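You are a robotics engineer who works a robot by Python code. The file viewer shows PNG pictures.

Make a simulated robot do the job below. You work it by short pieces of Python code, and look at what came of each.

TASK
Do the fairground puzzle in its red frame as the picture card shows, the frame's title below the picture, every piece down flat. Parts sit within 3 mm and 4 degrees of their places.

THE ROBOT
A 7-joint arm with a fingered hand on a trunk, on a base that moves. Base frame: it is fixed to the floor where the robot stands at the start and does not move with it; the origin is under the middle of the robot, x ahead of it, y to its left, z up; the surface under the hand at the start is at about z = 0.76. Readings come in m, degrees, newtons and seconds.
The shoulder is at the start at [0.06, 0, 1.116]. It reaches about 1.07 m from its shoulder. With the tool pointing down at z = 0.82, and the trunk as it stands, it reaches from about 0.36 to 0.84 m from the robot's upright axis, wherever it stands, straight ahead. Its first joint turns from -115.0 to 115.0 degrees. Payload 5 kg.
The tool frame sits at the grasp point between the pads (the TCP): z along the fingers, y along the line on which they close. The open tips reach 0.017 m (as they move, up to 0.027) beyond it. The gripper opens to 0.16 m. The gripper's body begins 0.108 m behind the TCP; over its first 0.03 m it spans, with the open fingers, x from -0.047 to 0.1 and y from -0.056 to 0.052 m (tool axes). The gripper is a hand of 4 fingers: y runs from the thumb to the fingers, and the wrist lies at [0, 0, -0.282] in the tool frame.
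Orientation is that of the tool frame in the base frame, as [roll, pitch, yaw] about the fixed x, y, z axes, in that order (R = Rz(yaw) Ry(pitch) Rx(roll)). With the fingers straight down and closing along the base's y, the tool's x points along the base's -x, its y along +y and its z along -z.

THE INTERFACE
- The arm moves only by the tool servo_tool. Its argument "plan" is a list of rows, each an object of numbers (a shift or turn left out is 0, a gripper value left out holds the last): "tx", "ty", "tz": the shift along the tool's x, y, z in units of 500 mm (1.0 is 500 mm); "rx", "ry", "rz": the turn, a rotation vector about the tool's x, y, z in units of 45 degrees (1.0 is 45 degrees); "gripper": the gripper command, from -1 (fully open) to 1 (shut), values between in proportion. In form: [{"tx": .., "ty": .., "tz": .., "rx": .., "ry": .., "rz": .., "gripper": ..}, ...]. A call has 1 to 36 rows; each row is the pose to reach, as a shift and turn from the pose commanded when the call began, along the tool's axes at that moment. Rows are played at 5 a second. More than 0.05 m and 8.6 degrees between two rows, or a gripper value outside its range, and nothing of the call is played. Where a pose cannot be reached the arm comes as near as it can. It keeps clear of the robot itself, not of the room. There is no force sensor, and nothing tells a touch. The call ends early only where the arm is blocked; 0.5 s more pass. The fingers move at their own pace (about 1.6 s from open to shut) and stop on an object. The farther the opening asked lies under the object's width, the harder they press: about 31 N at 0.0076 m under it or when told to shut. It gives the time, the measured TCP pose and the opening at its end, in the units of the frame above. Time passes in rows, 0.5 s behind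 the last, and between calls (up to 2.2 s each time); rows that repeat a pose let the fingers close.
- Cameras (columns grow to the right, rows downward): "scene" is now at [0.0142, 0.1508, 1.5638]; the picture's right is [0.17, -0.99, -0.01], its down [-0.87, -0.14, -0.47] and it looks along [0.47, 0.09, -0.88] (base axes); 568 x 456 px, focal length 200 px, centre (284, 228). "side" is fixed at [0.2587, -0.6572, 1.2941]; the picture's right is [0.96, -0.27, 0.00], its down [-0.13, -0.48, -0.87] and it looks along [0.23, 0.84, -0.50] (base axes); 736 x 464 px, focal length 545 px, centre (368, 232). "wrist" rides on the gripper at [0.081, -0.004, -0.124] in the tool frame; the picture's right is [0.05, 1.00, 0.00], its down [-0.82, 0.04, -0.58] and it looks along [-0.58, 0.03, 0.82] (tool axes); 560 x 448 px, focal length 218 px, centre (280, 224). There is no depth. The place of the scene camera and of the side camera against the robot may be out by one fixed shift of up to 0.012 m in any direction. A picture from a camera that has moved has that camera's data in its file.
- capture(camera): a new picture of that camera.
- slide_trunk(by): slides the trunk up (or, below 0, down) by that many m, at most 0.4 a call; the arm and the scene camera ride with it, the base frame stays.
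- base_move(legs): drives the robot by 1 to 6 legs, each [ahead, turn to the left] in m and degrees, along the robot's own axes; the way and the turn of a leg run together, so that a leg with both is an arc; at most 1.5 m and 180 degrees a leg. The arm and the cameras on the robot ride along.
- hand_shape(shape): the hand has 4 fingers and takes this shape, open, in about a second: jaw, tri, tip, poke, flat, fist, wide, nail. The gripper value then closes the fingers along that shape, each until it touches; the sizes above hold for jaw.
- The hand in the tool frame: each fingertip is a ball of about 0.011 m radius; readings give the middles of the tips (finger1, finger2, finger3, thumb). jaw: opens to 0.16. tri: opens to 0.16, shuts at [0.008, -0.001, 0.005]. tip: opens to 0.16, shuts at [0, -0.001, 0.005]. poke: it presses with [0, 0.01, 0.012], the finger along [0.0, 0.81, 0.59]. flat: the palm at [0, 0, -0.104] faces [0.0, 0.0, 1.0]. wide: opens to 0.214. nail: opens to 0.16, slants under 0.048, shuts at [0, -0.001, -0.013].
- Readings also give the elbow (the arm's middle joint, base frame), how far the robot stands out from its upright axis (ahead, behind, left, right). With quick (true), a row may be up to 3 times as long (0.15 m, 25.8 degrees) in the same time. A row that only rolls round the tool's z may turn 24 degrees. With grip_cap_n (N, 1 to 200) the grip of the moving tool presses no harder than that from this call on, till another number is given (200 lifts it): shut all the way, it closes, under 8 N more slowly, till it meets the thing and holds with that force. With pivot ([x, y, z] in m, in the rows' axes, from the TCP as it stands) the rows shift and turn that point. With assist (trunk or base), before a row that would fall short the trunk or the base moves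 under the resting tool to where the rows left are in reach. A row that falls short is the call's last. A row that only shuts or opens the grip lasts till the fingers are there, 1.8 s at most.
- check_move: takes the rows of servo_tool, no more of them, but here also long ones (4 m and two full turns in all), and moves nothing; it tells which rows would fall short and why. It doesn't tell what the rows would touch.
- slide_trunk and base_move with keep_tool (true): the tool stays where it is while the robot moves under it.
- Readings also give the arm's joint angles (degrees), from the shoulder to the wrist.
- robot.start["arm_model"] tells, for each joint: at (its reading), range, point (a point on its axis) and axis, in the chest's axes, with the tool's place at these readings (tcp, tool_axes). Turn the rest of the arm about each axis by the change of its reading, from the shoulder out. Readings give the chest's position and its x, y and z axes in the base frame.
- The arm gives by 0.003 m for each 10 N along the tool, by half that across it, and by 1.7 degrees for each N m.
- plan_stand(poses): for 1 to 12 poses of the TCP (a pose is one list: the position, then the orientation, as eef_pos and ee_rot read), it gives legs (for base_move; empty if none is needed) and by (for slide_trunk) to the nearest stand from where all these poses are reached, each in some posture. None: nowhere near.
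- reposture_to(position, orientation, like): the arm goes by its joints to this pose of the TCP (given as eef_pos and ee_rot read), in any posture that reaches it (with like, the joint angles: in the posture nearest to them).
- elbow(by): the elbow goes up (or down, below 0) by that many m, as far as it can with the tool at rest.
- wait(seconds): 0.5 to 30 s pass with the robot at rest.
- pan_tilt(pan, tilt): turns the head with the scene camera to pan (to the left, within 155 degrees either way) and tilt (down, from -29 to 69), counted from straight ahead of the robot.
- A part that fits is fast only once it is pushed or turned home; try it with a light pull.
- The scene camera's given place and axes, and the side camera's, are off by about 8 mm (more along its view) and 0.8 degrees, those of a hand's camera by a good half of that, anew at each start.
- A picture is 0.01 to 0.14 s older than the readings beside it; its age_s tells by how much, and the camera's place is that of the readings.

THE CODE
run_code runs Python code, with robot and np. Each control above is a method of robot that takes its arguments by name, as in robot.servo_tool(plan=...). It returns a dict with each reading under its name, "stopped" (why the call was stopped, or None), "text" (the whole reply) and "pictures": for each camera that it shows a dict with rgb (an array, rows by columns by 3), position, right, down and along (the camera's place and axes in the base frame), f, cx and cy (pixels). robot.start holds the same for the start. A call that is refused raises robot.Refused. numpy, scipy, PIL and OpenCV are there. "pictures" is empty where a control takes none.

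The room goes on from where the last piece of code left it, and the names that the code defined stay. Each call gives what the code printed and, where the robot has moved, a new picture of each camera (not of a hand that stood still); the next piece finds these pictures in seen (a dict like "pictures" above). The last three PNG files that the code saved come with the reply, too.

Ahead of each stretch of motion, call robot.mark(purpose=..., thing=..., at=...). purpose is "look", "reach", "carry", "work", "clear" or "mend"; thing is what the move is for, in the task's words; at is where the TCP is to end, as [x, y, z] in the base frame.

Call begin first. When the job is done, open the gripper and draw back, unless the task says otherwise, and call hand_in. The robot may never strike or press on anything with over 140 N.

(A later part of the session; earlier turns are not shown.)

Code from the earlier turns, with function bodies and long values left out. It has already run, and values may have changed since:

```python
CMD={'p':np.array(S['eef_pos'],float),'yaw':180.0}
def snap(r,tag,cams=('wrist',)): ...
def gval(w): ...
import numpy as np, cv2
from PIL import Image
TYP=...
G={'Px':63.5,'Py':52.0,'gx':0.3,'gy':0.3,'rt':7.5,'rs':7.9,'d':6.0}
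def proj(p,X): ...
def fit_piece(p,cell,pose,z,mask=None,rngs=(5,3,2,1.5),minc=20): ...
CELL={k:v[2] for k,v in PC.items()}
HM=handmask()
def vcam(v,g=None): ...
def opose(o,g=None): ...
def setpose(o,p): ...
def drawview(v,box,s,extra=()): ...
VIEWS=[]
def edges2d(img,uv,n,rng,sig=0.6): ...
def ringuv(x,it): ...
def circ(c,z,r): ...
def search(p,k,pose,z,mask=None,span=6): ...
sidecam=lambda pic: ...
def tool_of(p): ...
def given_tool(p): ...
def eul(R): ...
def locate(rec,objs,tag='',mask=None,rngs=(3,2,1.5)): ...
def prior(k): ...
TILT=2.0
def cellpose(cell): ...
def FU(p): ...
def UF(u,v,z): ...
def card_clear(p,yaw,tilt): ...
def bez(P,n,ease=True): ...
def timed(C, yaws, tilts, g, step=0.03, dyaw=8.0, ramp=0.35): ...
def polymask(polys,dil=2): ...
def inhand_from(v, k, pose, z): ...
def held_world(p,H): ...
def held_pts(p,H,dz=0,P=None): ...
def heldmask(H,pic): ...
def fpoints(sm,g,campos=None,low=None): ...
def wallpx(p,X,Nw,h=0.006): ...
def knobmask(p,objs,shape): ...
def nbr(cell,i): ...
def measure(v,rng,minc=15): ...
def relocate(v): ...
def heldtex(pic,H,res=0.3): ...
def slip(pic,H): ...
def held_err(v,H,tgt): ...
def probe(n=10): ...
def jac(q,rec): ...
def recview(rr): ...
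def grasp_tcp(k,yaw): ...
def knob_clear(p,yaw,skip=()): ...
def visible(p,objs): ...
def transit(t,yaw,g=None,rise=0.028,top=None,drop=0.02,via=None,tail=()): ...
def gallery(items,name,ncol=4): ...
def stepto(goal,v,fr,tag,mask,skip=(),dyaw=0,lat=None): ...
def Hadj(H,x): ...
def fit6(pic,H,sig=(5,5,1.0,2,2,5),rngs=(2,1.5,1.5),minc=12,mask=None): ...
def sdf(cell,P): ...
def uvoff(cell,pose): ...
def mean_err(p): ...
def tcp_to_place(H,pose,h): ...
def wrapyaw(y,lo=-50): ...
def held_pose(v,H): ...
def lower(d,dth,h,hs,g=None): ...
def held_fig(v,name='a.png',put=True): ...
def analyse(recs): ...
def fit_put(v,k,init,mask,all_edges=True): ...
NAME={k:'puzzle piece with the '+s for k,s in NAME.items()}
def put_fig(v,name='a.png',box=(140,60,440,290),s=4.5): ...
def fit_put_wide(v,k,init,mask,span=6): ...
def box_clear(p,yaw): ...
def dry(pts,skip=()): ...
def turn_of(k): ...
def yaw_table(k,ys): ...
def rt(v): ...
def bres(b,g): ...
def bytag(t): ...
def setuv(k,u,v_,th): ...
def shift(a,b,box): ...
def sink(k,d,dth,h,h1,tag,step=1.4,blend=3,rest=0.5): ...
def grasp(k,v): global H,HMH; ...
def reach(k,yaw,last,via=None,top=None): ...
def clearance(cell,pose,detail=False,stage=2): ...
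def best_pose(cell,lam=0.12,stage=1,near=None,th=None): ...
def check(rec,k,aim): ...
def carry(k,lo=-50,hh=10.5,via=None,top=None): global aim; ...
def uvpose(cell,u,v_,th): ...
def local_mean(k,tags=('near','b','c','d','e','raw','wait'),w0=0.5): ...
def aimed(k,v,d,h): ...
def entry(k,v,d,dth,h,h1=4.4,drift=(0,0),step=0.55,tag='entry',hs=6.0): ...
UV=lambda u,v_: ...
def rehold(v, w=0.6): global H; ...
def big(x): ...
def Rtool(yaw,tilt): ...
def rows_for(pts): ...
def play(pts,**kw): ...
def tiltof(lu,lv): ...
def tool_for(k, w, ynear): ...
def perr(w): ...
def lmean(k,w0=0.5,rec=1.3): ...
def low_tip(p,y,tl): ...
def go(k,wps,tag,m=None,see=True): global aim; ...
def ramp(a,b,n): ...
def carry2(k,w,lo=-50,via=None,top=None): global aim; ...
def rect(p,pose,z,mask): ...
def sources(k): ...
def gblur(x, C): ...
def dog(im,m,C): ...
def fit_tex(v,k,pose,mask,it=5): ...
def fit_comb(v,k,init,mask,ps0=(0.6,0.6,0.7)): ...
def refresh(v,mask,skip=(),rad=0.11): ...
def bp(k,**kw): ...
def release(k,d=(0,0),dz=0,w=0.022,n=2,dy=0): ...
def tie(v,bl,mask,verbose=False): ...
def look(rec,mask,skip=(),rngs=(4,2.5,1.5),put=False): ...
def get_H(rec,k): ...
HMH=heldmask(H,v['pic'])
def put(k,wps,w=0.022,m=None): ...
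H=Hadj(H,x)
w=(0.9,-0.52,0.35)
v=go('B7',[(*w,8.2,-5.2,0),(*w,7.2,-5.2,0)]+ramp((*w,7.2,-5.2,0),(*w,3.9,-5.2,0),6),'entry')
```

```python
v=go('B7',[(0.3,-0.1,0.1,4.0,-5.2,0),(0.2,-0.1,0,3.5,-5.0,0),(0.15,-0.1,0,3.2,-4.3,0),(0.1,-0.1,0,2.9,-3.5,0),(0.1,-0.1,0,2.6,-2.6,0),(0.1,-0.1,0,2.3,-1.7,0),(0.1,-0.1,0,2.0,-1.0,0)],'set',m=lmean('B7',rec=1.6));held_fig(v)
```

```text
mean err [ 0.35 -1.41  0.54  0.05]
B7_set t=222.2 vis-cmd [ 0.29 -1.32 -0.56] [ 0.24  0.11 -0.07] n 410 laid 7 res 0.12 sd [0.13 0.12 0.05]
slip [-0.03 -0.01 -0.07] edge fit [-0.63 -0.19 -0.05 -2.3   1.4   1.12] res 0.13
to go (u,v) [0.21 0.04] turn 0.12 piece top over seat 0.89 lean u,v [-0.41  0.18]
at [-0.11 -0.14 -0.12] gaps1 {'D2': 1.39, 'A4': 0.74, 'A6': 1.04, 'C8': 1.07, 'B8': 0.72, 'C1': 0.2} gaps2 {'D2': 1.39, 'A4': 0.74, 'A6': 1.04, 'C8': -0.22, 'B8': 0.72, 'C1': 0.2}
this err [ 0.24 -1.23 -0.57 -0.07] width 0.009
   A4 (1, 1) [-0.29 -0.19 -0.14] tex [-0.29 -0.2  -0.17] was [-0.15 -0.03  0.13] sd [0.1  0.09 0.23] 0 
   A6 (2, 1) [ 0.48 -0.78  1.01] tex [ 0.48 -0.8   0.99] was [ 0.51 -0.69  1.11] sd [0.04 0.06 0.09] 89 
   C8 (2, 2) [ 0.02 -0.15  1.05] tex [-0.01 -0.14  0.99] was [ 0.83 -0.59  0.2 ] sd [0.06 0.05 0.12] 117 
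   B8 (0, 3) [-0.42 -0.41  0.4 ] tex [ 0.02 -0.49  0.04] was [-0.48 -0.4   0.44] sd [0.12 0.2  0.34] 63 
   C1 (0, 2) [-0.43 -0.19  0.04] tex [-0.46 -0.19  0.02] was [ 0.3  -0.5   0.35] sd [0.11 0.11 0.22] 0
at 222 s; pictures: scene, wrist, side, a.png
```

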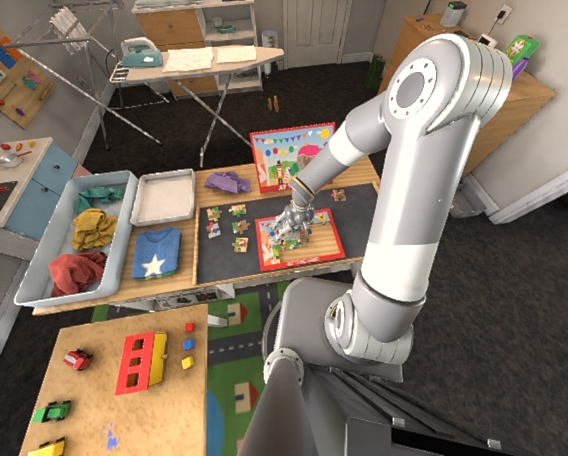

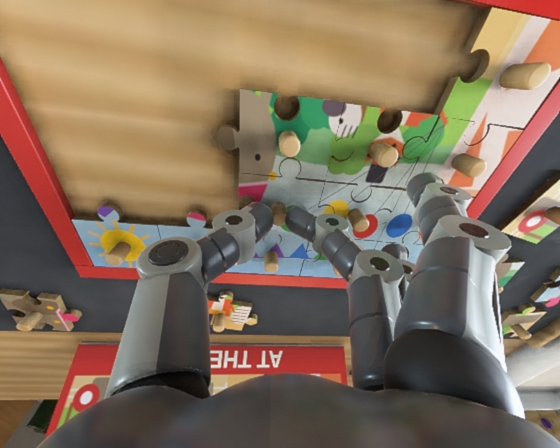

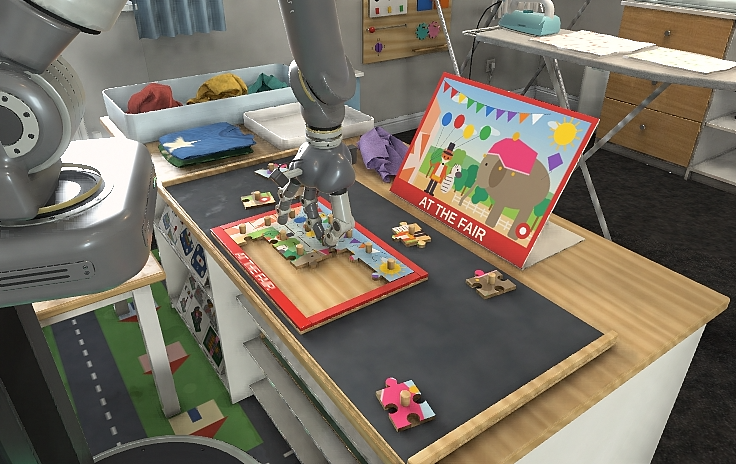

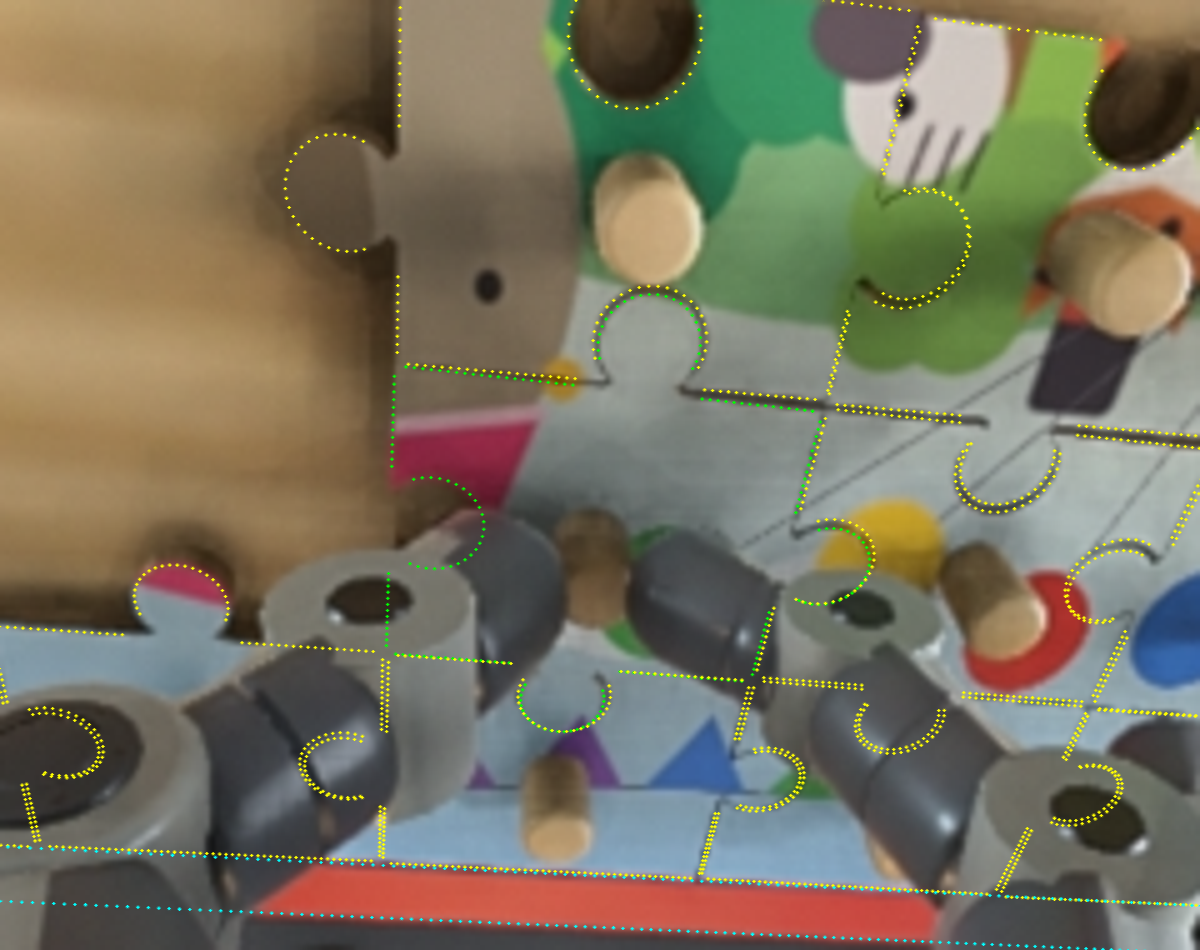

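```python
v=release('B7');put_fig(v)
print(TYP[(1,3)]);bp('D8',lam=0.03);yaw_table('D8',[90,109.6,130,160,180,199.6,215])
```

```text
B7_open t=223.9 vis-cmd [ 0.01 -1.24 -0.37] [ 0.11  0.01 -0.01] n 287 laid 7 res 0.15 sd [0.14 0.12 0.06]
laid B7 [ 0.01 -0.38 -0.11] sd [0.13 0.09 0.28] 27 held said [-0.22 -0.35 -0.06]
   A4 (1, 1) [-0.33 -0.18 -0.23] tex [-0.33 -0.18 -0.24] was [-0.29 -0.19 -0.14] sd [0.09 0.09 0.21] 0 
   A6 (2, 1) [ 0.46 -0.88  1.03] tex [ 0.46 -0.88  1.01] was [ 0.48 -0.78  1.01] sd [0.04 0.06 0.09] 89 
   C8 (2, 2) [-0.   -0.24  1.01] tex [-0.04 -0.22  0.92] was [ 0.02 -0.15  1.05] sd [0.06 0.05 0.11] 121 
   B8 (0, 3) [-0.46 -0.3   0.29] tex [-0.56 -0.71  0.35] was [-0.42 -0.41  0.4 ] sd [0.27 0.26 0.49] 39 (kept old)
   C1 (0, 2) [-0.48 -0.22 -0.17] tex [-0.47 -0.23 -0.2 ] was [-0.43 -0.19  0.04] sd [0.11 0.11 0.24] 0 
(1, -1, -1, -1)
aim stage 2 [ 0.01 -0.51  0.07] {'C8': 1.33, 'D7': 1.47, 'B8': 0.64, 'C1': 1.72, 'B7': 0.7}
aim stage 1 [ 0.02 -0.64  0.17] {'C8': 1.38, 'D7': 1.55, 'B8': 0.61, 'C1': 1.81, 'B7': 0.72}
D8 pick 90: knobs 185 rails 2 card 263 ['place 102: knobs 10 card 125']
D8 pick 110: knobs 162 rails 15 card 247 ['place 121: knobs 10 card 124']
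D8 pick 130: knobs 162 rails 16 card 251 ['place 142: knobs 7 card 130']
D8 pick 160: knobs 150 rails 21 card 255 ['place 172: knobs 9 card 163']
D8 pick 180: knobs 148 rails 24 card 282 ['place 192: knobs 8 card 198']
D8 pick 200: knobs 161 rails 14 card 319 ['place 211: knobs 5 card 230']
D8 pick 215: knobs 185 rails 5 card 347 ['place 227: knobs 8 card 220']
at 224 s; pictures: scene, wrist, side, a.png
```

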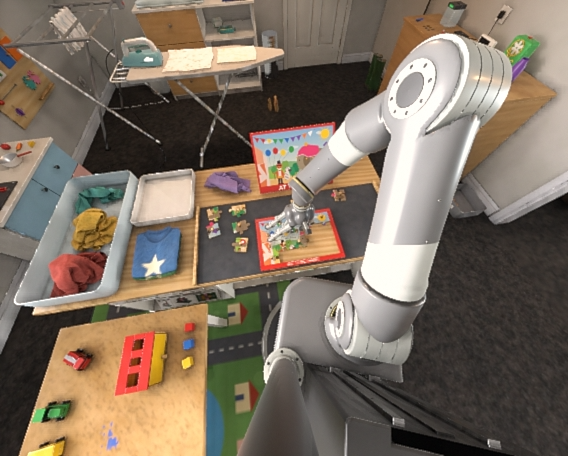

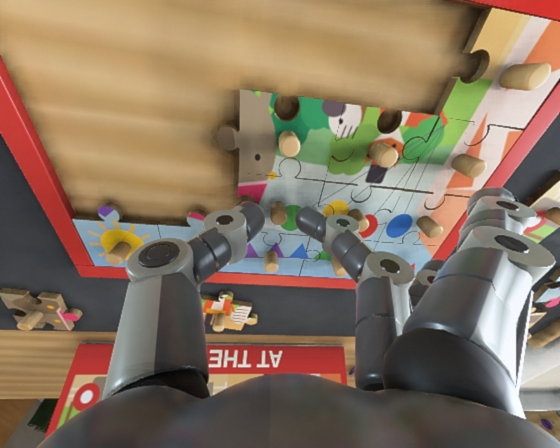

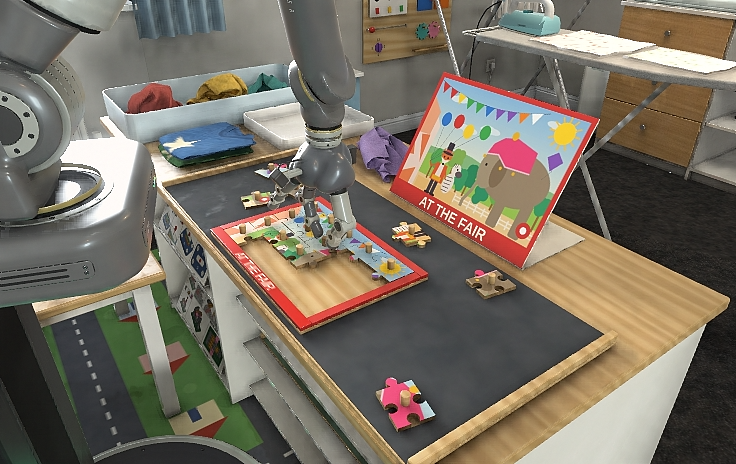

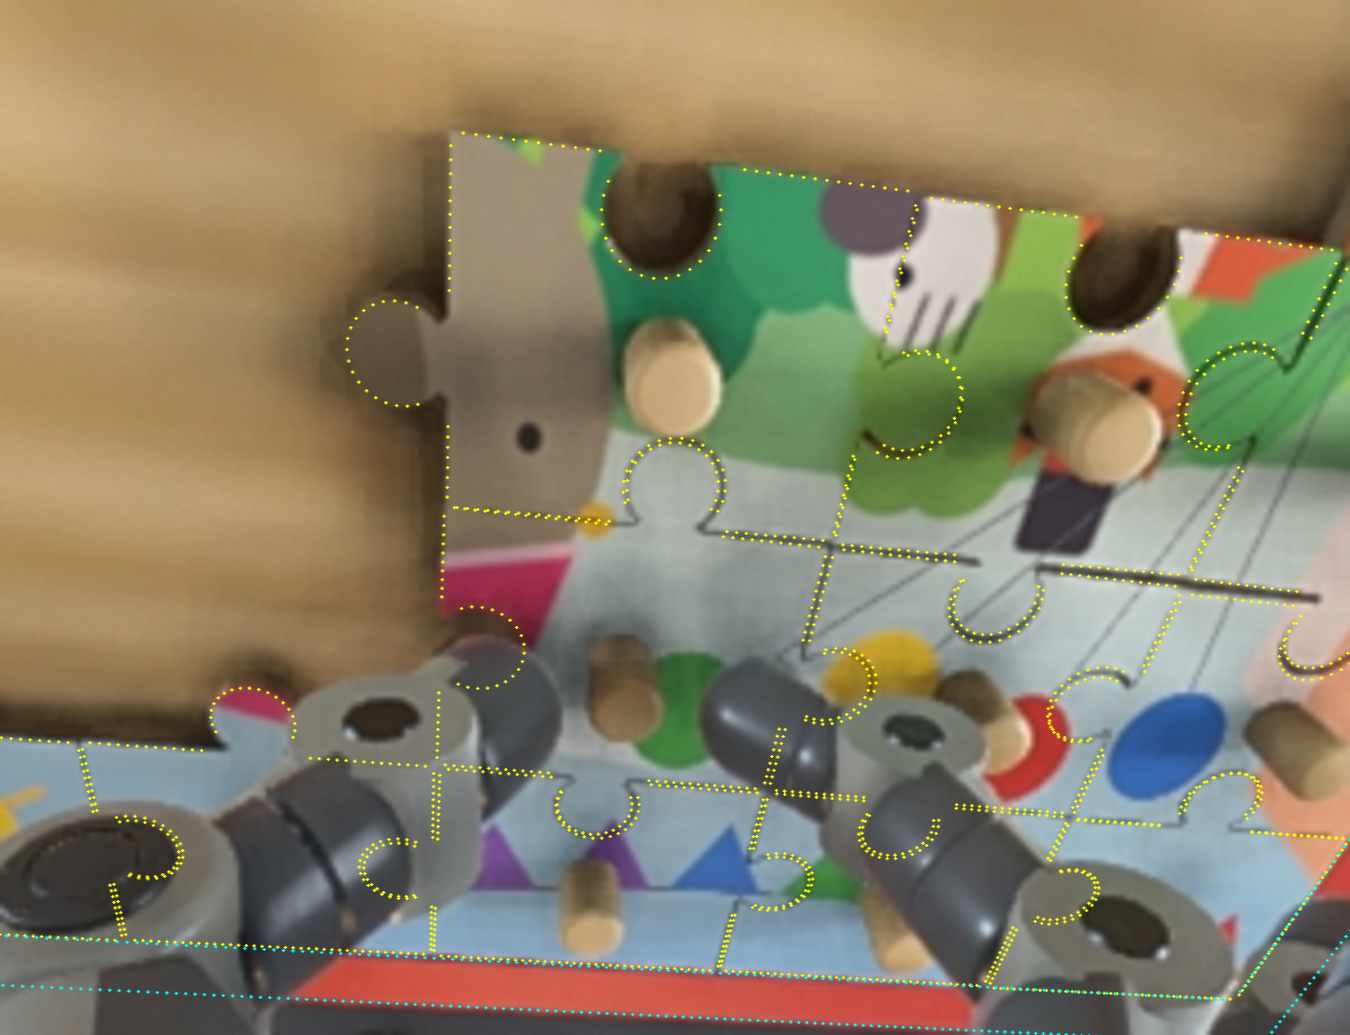

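```python
def reach(k,yaw,last,via=None,top=None):
    t=grasp_tcp(k,yaw);hv=t+[0,0,0.021];hv=hv-mean_err(hv)
    pts=transit(hv,yaw,gval(0.026),drop=0.014,via=via,top=top)
    ok=dry(pts,(k,last)) and knob_clear(t,yaw,(k,))[0]>0.002 and box_clear(t,yaw)>0.002 and card_clear(t,yaw,TILT)>0.012
    assert ok,'path not clear'
    robot.mark(purpose='reach',thing=NAME[k],at=[float(x) for x in t])
    if len(pts)>36: play(pts[:len(pts)-30]);pts=pts[len(pts)-30:]
    r=play(pts);rec=snap(r,k+'_hover',('wrist','side'));v=look(rec,HM)
    o=opose(('mat',k));c=fit_piece(vcam(v),CELL[k],o,G['zm'],HM,rngs=(2,1.5));print('piece found',(c[0]-o).round(2),c[1:])
    assert c[2]>80 and c[1]<0.2 and np.linalg.norm((c[0]-o)[:2])<1.2,'piece not where expected'
    setpose(('mat',k),c[0])
    return v
print(NAME['D8']);v=reach('D8',187,'B7')
```

```text
puzzle piece with the pink blanket
18 rows; every row is in reach ; card 0.221 rails 0.034 knobs 0.0164 A3
D8_hover t=227.9 vis-cmd [ 0.6  -0.54 -1.37] [ 0.08 -0.1  -0.21] n 155 laid 0 res 0.23 sd [0.23 0.22 0.25]
piece found [-0.02 -0.06  0.03] (np.float64(0.1814064581785466), 103)
at 228 s; pictures: scene, wrist, side
```

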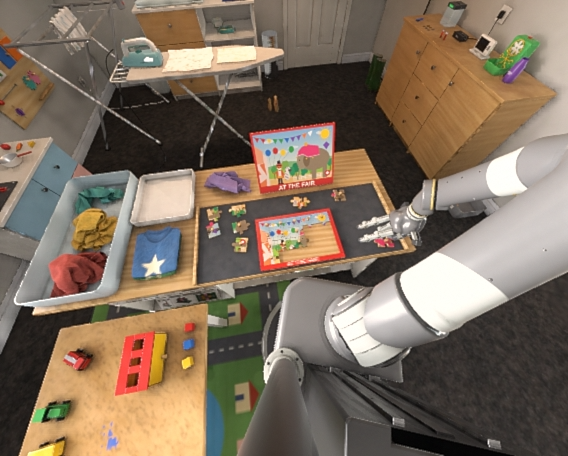

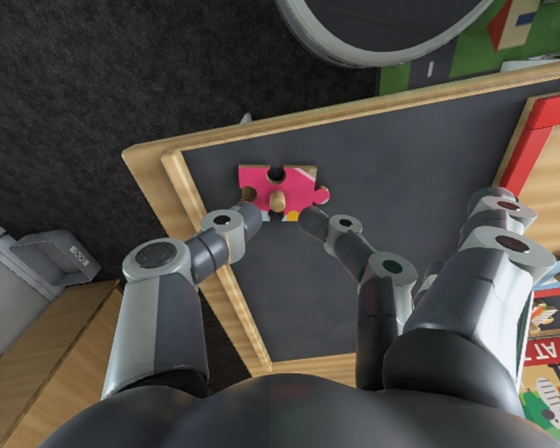

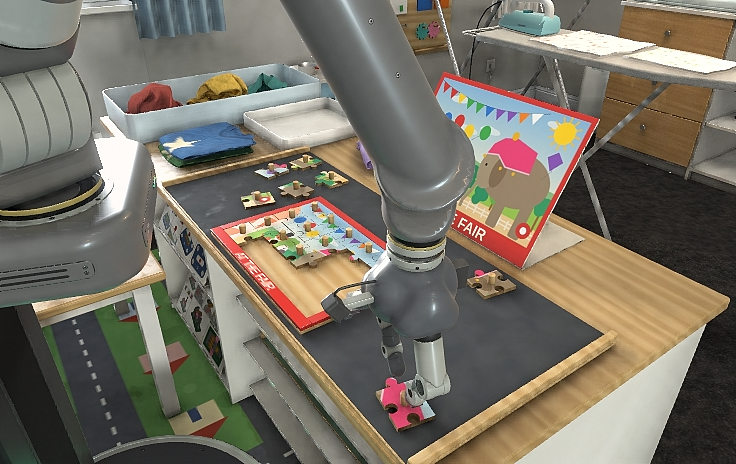

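```python
def grasp(k,v):
    global H,HMH
    g=grasp_tcp(k,CMD['yaw']);p0=CMD['p'].copy();e=0.5*v['err']/1000+0.5*mean_err(p0);e[2]=(0.2*v['err'][2]+0.8*-1.25)/1000
    t=g-e
    pts=[(np.r_[p0[:2]+(t-p0)[:2]*l,p0[2]+(t-p0)[2]*f],CMD['yaw'],TILT,None) for f,l in((0.3,0.7),(0.65,1),(0.9,1),(1,1))]
    r=play(pts+[(t,CMD['yaw'],TILT,1.0)],grip_cap_n=10);rec=snap(r,k+'_shut');print('width',r['width'],r['fingertips'][1],r['fingertips'][3])
    v=look(rec,HMH|HM,skip=(k,));H=get_H(rec,k);HMH=heldmask(H,v['pic'])
    assert 0.006<r['width']<0.0125,'grip width odd'
    return v
Image.fromarray(drawview(v,(200,130,360,250),6,[])).save('b.png')
v=grasp('D8',v);held_fig(v,put=False)
```

```text
width 0.0081 [0.0002, 0.0132, 0.0055] [-0.0001, -0.0161, 0.0037]
D8_shut t=230.4 vis-cmd [-1.89 -0.84 -0.49] [ 0.11  0.07 -0.16] n 41 laid 0 res 0.13 sd [0.64 0.6  0.69]
in hand [-2.22 -2.25 21.96] adj [ 0.01  0.16 -0.25 -0.17 -0.57 -0.27] sd [0.05 0.1  0.18 0.3  0.35 0.17] res 0.093 n 146 moved [-0.37 -0.17  0.54]
at 230 s; pictures: scene, wrist, side, b.png, a.png
```

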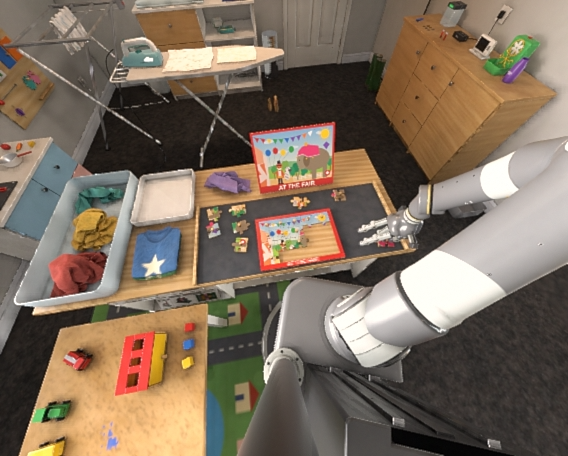

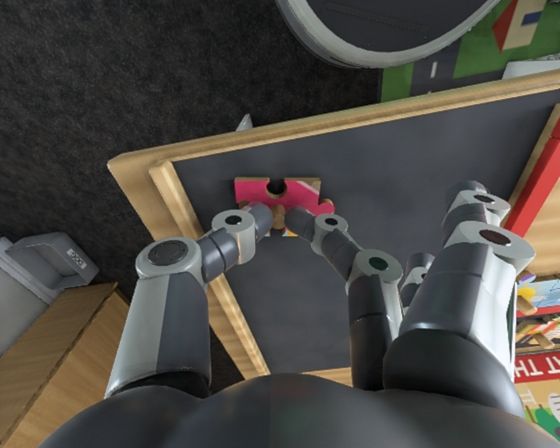

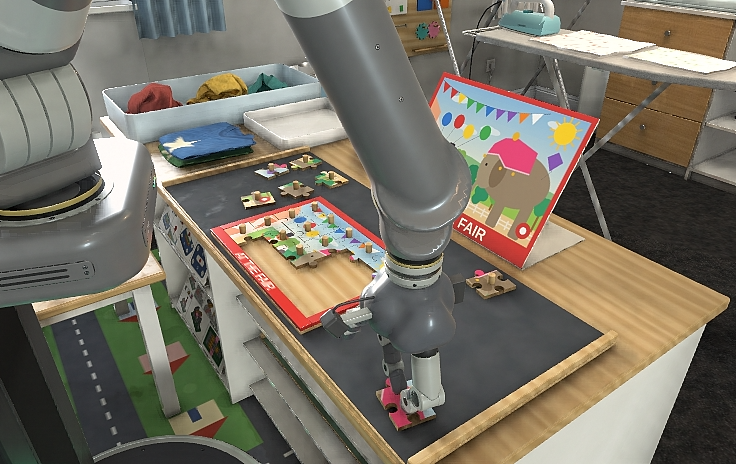

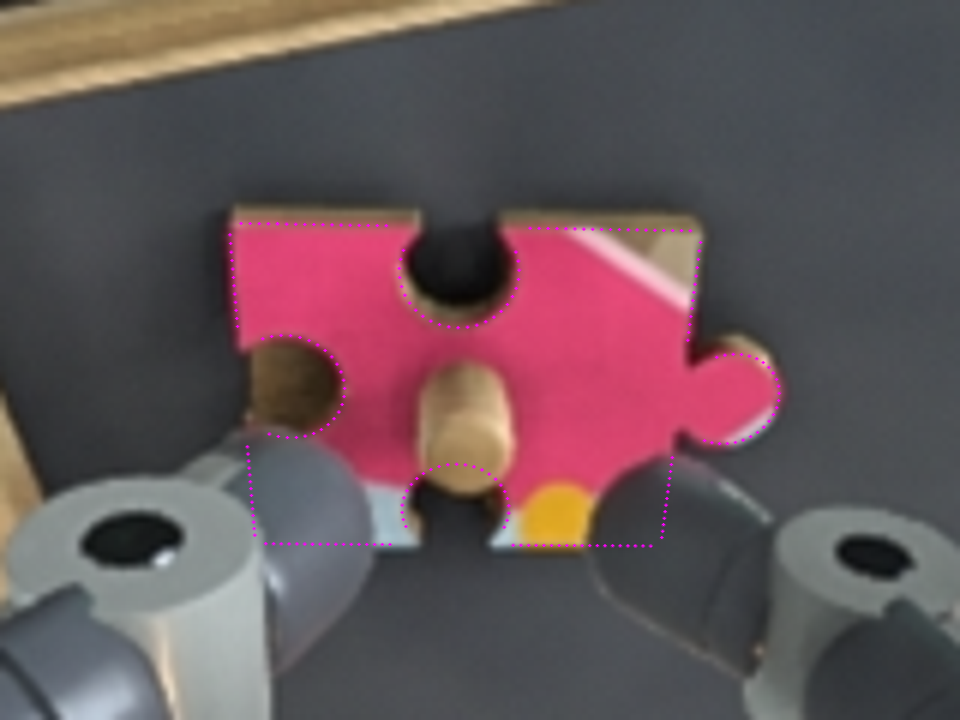

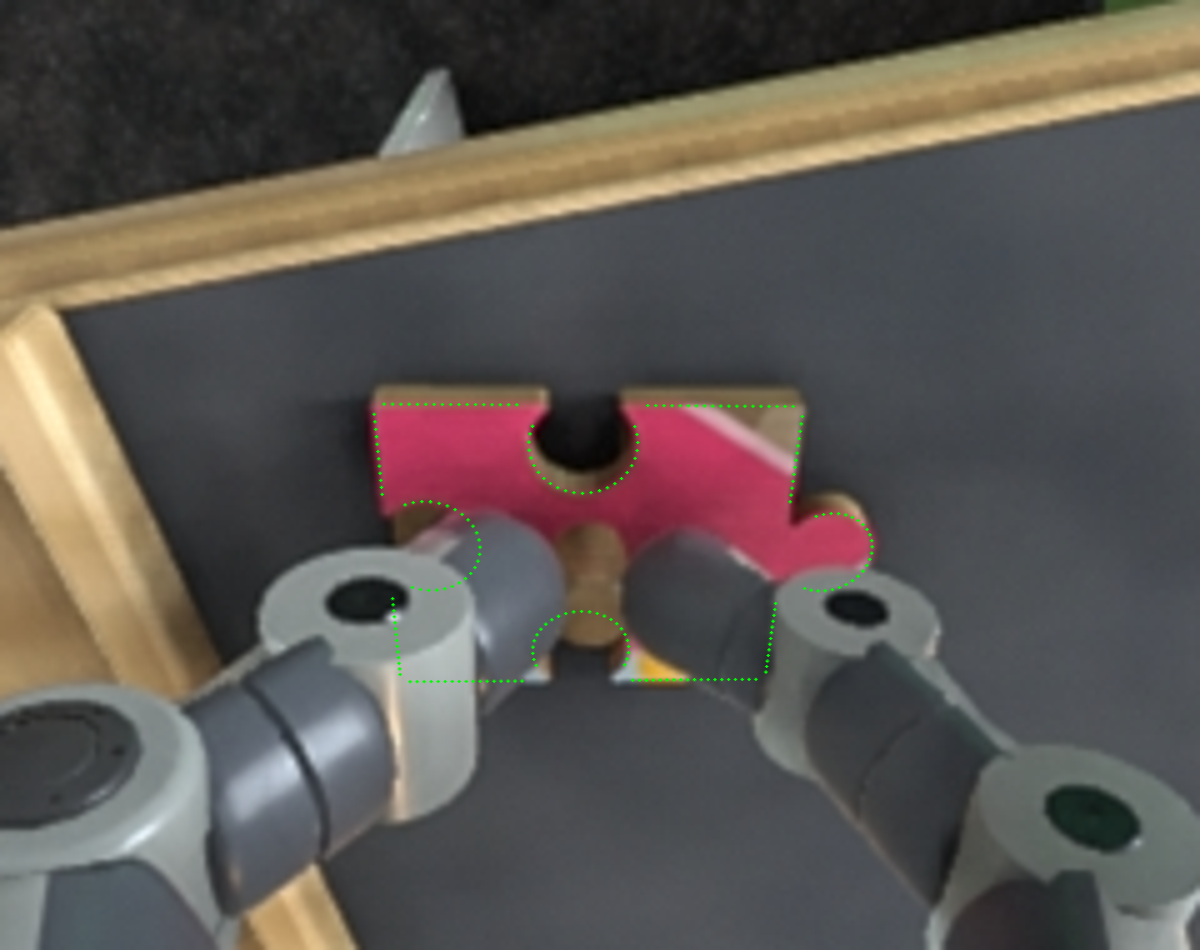

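```python
v=carry2('D8',(0.0,-0.6,0.1,10.0));held_fig(v)
```

```text
yaw 198.3 clear at seat (np.float64(0.013966290935113881), 'A6')
19 rows; every row is in reach ; card 0.214 rails 0.027 knobs 0.0210 A6
D8_near t=234.6 vis-cmd [ 1.04 -0.95  0.08] [0.17 0.21 0.03] n 415 laid 6 res 0.13 sd [0.13 0.13 0.08]
slip [ 0.05  0.26 -0.13] edge fit [ 0.15  0.13  0.08 -0.53 -0.17 -0.22] res 0.09
to go (u,v) [-0.27 -0.63] turn -0.03 piece top over seat 10.25 lean u,v [ 0.46 -0.26]
at [0.27 0.03 0.13] gaps1 {'C8': 1.68, 'D7': 0.85, 'B8': 0.22, 'C1': 1.68, 'B7': 0.99} gaps2 {'C8': 1.68, 'D7': 0.85, 'B8': 0.22, 'C1': 1.68, 'B7': 0.4}
this err [ 0.96 -0.88  0.06  0.03] [7.2, 32.2, 27.2, 129.8, -38.5, 28.5, -70.2]
   C8 (2, 2) [-0.15 -0.39  1.06] tex [-0.17 -0.37  0.96] was [-0.   -0.24  1.01] sd [0.06 0.06 0.12] 132 
   D7 (0, 4) [-0.51  0.29  0.14] tex [-0.42  0.24 -0.03] was [-0.48  0.21  0.18] sd [0.16 0.19 0.37] 58 
   B8 (0, 3) [-0.27 -0.28  0.2 ] tex [-0.26 -0.27  0.18] was [-0.42 -0.41  0.4 ] sd [0.12 0.09 0.24] 0 
   C1 (0, 2) [-0.52  0.   -0.13] tex [-0.53  0.01 -0.11] was [-0.48 -0.22 -0.17] sd [0.11 0.13 0.28] 0 
   B7 (1, 2) [-0.16 -0.56 -0.18] tex [-0.16 -0.56 -0.18] was [ 0.01 -0.38 -0.11] sd [0.08 0.08 0.18] 6
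at 235 s; pictures: scene, wrist, side, a.png
```

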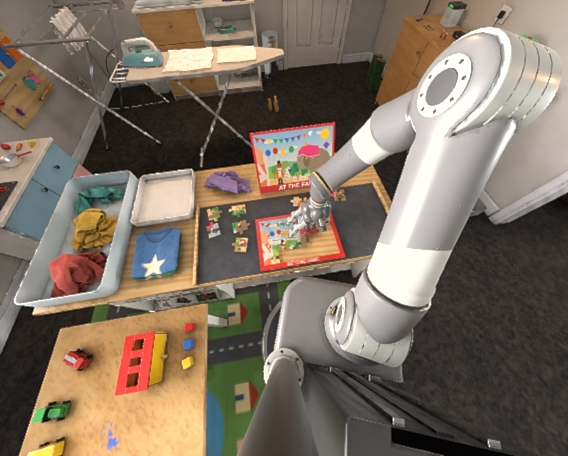

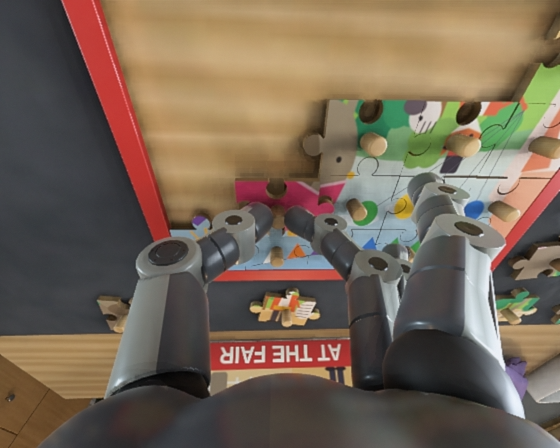

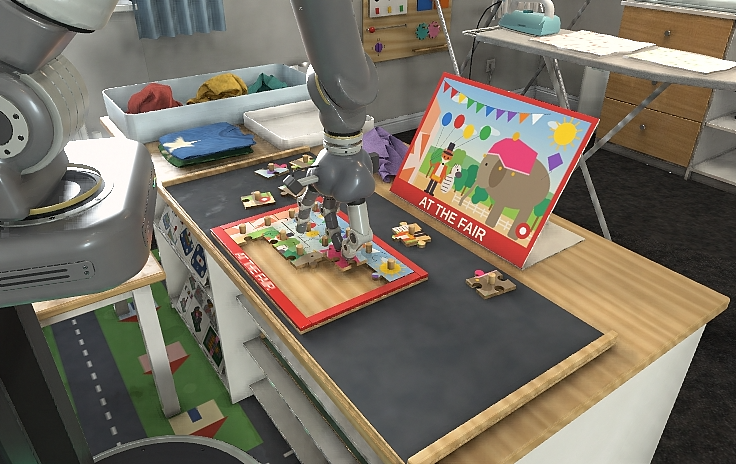

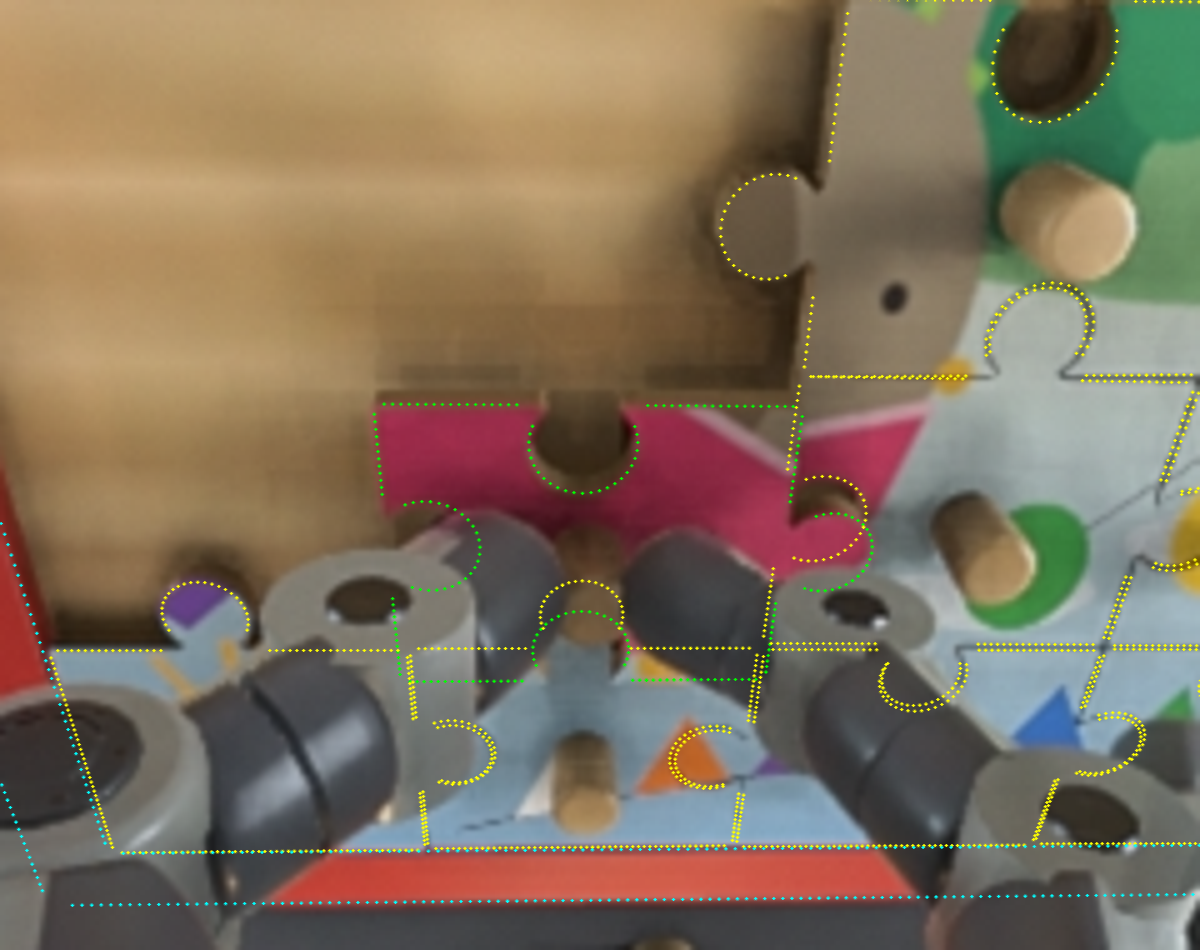

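```python
rehold(v,1.0);w=bp('D8',lam=0.03,stage=2)
v=go('D8',[(*w,9.2),(*w,8.2),(*w,7.5)],'b')
```

```text
aim stage 2 [-0.02 -0.5   0.21] {'C8': 1.54, 'D7': 1.48, 'B8': 0.7, 'C1': 1.88, 'B7': 0.78}
mean err [ 0.76 -0.87 -0.01  0.02]
D8_b t=235.6 vis-cmd [-0.23 -0.06  0.65] [ 0.16  0.18 -0.2 ] n 418 laid 6 res 0.14 sd [0.12 0.12 0.07]
slip [ 0.02 -0.01 -0.  ] edge fit [ 0.15 -0.12  0.28 -0.59 -0.5  -0.18] res 0.11
to go (u,v) [1.17 0.72] turn 0.22 piece top over seat 8.14 lean u,v [ 0.48 -0.24]
at [-1.19 -1.22 -0.01] gaps1 {'C8': 0.26, 'D7': 2.73, 'B8': -0.45, 'C1': 1.96, 'B7': -0.27} gaps2 {'C8': 0.26, 'D7': 2.73, 'B8': -0.45, 'C1': 1.96, 'B7': -0.33}
this err [-0.3  -0.01  0.64 -0.2 ] width 0.0077
   C8 (2, 2) [-0.15 -0.35  1.05] tex [-0.17 -0.38  0.97] was [-0.15 -0.39  1.06] sd [0.06 0.06 0.12] 128 
   D7 (0, 4) [-0.63  0.3   0.4 ] tex [-0.79  0.11  0.41] was [-0.51  0.29  0.14] sd [0.18 0.25 0.45] 53 (kept old)
   B8 (0, 3) [-0.26 -0.26  0.2 ] tex [-0.26 -0.26  0.2 ] was [-0.27 -0.28  0.2 ] sd [0.12 0.09 0.24] 0 
   C1 (0, 2) [-0.46 -0.12 -0.26] tex [-0.46 -0.13 -0.28] was [-0.52  0.   -0.13] sd [0.12 0.13 0.25] 0 
   B7 (1, 2) [-0.18 -0.58 -0.17] tex [-0.18 -0.58 -0.17] was [-0.16 -0.56 -0.18] sd [0.09 0.08 0.19] 0
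at 236 s; pictures: scene, wrist, side
```

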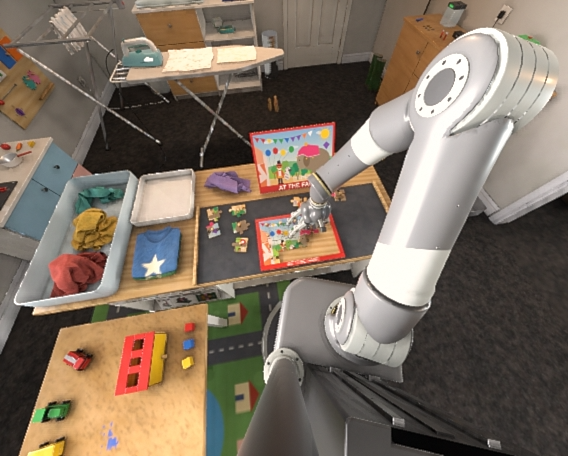

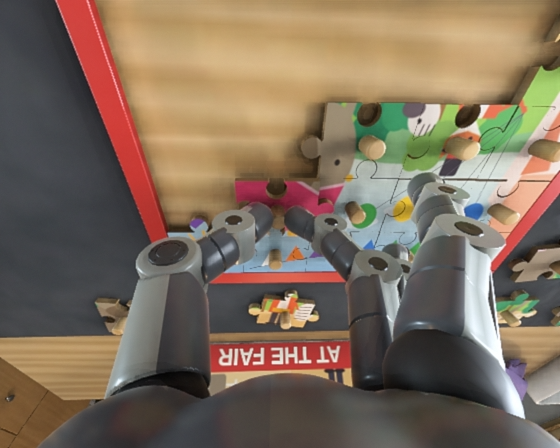

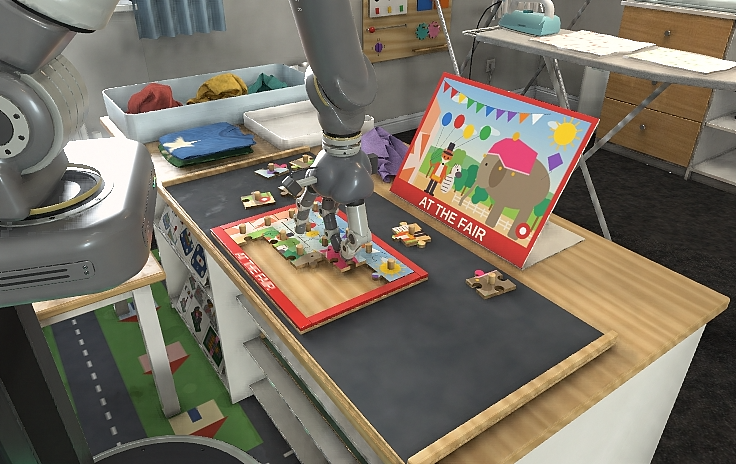

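```python
w=(-0.05,-0.5,0.15)
v=go('D8',ramp((*w,7.9),(*w,3.6),8),'entry',m=lmean('D8',w0=0.7,rec=1.2));held_fig(v)
```

```text
mean err [ 0.28 -0.5   0.27 -0.07]
D8_entry t=237.5 vis-cmd [ 0.55 -0.74 -0.23] [ 0.16  0.16 -0.24] n 419 laid 6 res 0.13 sd [0.12 0.12 0.07]
slip [0.11 0.02 0.98] edge fit [ 0.38  0.36 -0.24  0.31 -2.54  0.14] res 0.11
to go (u,v) [-0.25 -0.13] turn 0.17 piece top over seat 3.09 lean u,v [ 0.49 -0.21]
at [ 0.2  -0.37 -0.02] gaps1 {'C8': 1.67, 'D7': 1.4, 'B8': 0.47, 'C1': 1.86, 'B7': 1.16} gaps2 {'C8': 1.67, 'D7': 1.4, 'B8': 0.47, 'C1': 1.86, 'B7': 0.41}
this err [ 0.49 -0.69 -0.24 -0.24] width 0.007
   C8 (2, 2) [-0.17 -0.38  0.91] tex [-0.19 -0.37  0.89] was [-0.15 -0.35  1.05] sd [0.06 0.06 0.12] 123 
   D7 (0, 4) [-0.53  0.28  0.2 ] tex [-0.96  0.09  0.64] was [-0.51  0.29  0.14] sd [0.19 0.29 0.52] 33 (kept old)
   B8 (0, 3) [-0.13 -0.25  0.56] tex [-0.12 -0.25  0.6 ] was [-0.26 -0.26  0.2 ] sd [0.11 0.09 0.23] 0 
   C1 (0, 2) [-0.29 -0.21 -0.41] tex [-0.28 -0.22 -0.44] was [-0.46 -0.12 -0.26] sd [0.12 0.13 0.24] 0 
   B7 (1, 2) [-0.41 -0.6  -0.14] tex [-0.41 -0.6  -0.14] was [-0.18 -0.58 -0.17] sd [0.08 0.08 0.18] 0
at 238 s; pictures: scene, wrist, side, a.png
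```

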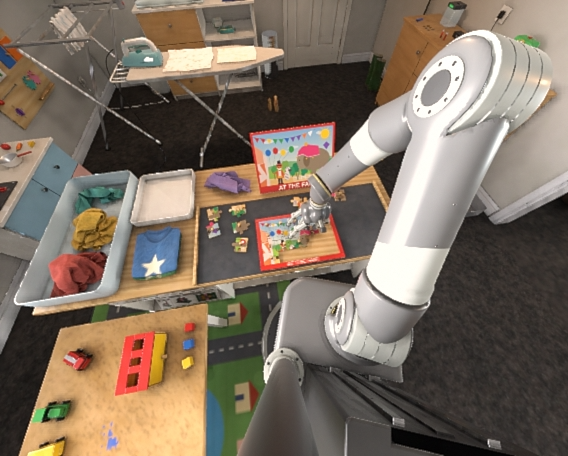

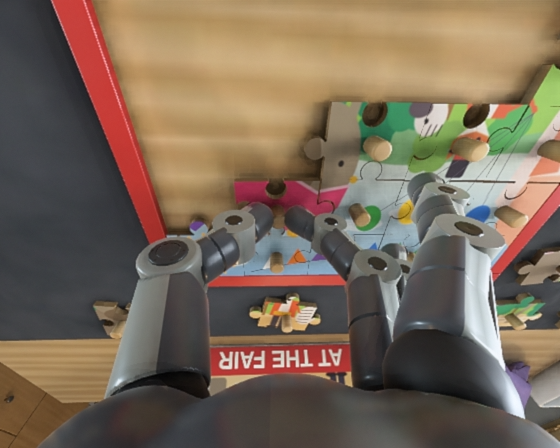

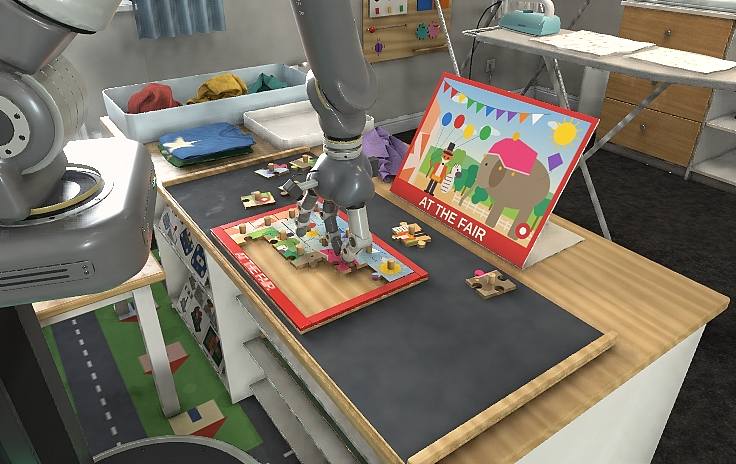

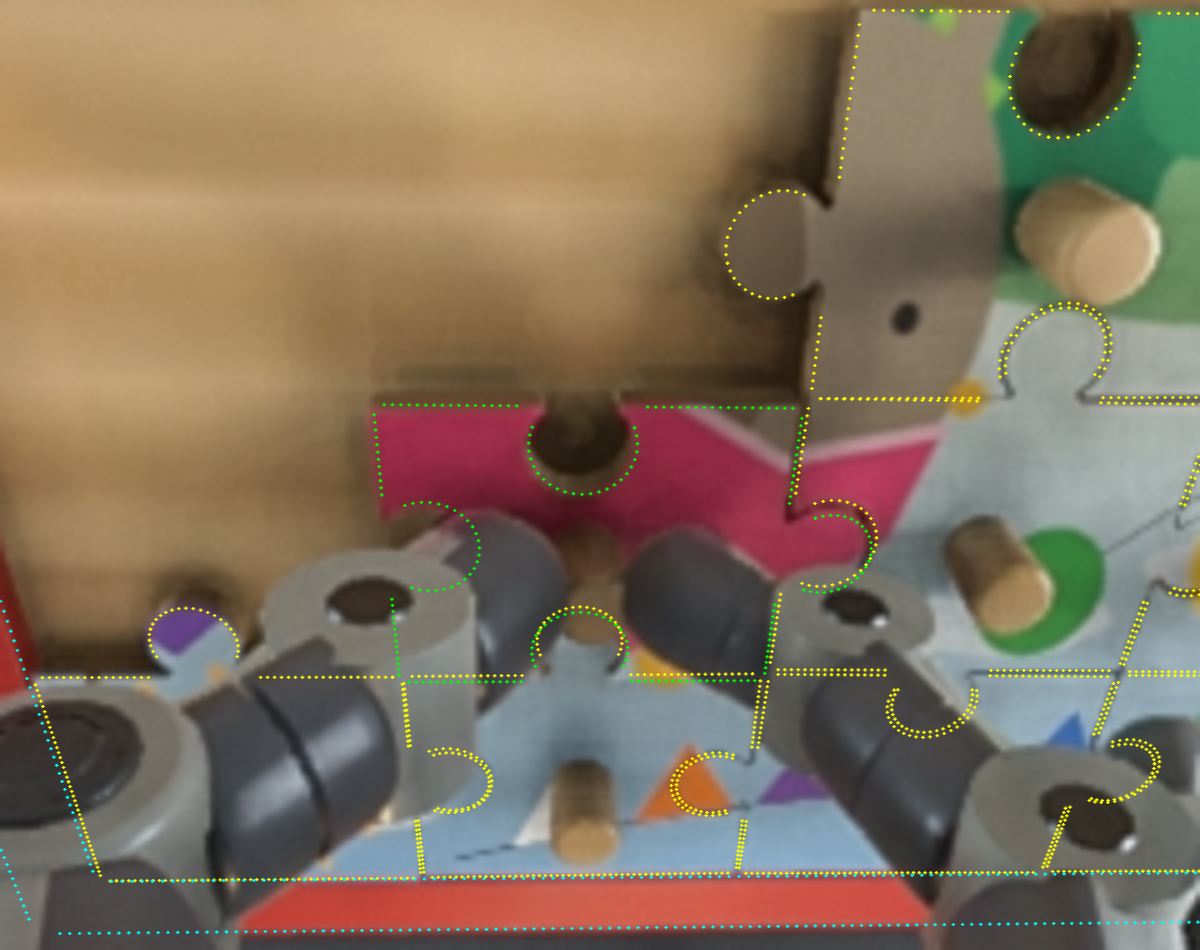

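```python
def cmp(va,vb,Ha=None,Hb=None,name='a.png'):
    ims=[]
    for w,HH in((va,Ha or H),(vb,Hb or H)):
        im=cv2.resize(w['pic']['rgb'][150:255,220:345],None,fx=7,fy=7,interpolation=cv2.INTER_CUBIC);im=(255*(im/255.)**0.7).astype(np.uint8)
        for q in proj(w['pic'],held_pts(w['pic'],HH))[::2]:
            cv2.circle(im,(int(((q[0]-220)*7-0.5)*16),int(((q[1]-150)*7-0.5)*16)),16,(0,255,0),-1,cv2.LINE_AA,4)
        ims.append(im)
    Image.fromarray(np.hstack(ims)).save(name)
cmp(VIEWS[-2],VIEWS[-1])
a=VIEWS[-2]['pic']['rgb'].astype(float);b=VIEWS[-1]['pic']['rgb'].astype(float)
d=np.clip(128+3*(b-a),0,255).astype(np.uint8)
Image.fromarray(cv2.resize(d[150:255,220:345],None,fx=8,fy=8,interpolation=cv2.INTER_CUBIC)).save('b.png')
r=robot.capture(camera='side');im=r['pictures']['side']['rgb'];Image.fromarray(cv2.resize(im[210:300,290:410],None,fx=8,fy=8,interpolation=cv2.INTER_CUBIC)).save('c.png')
```

```text
at 238 s; pictures: a.png, b.png, c.png
```

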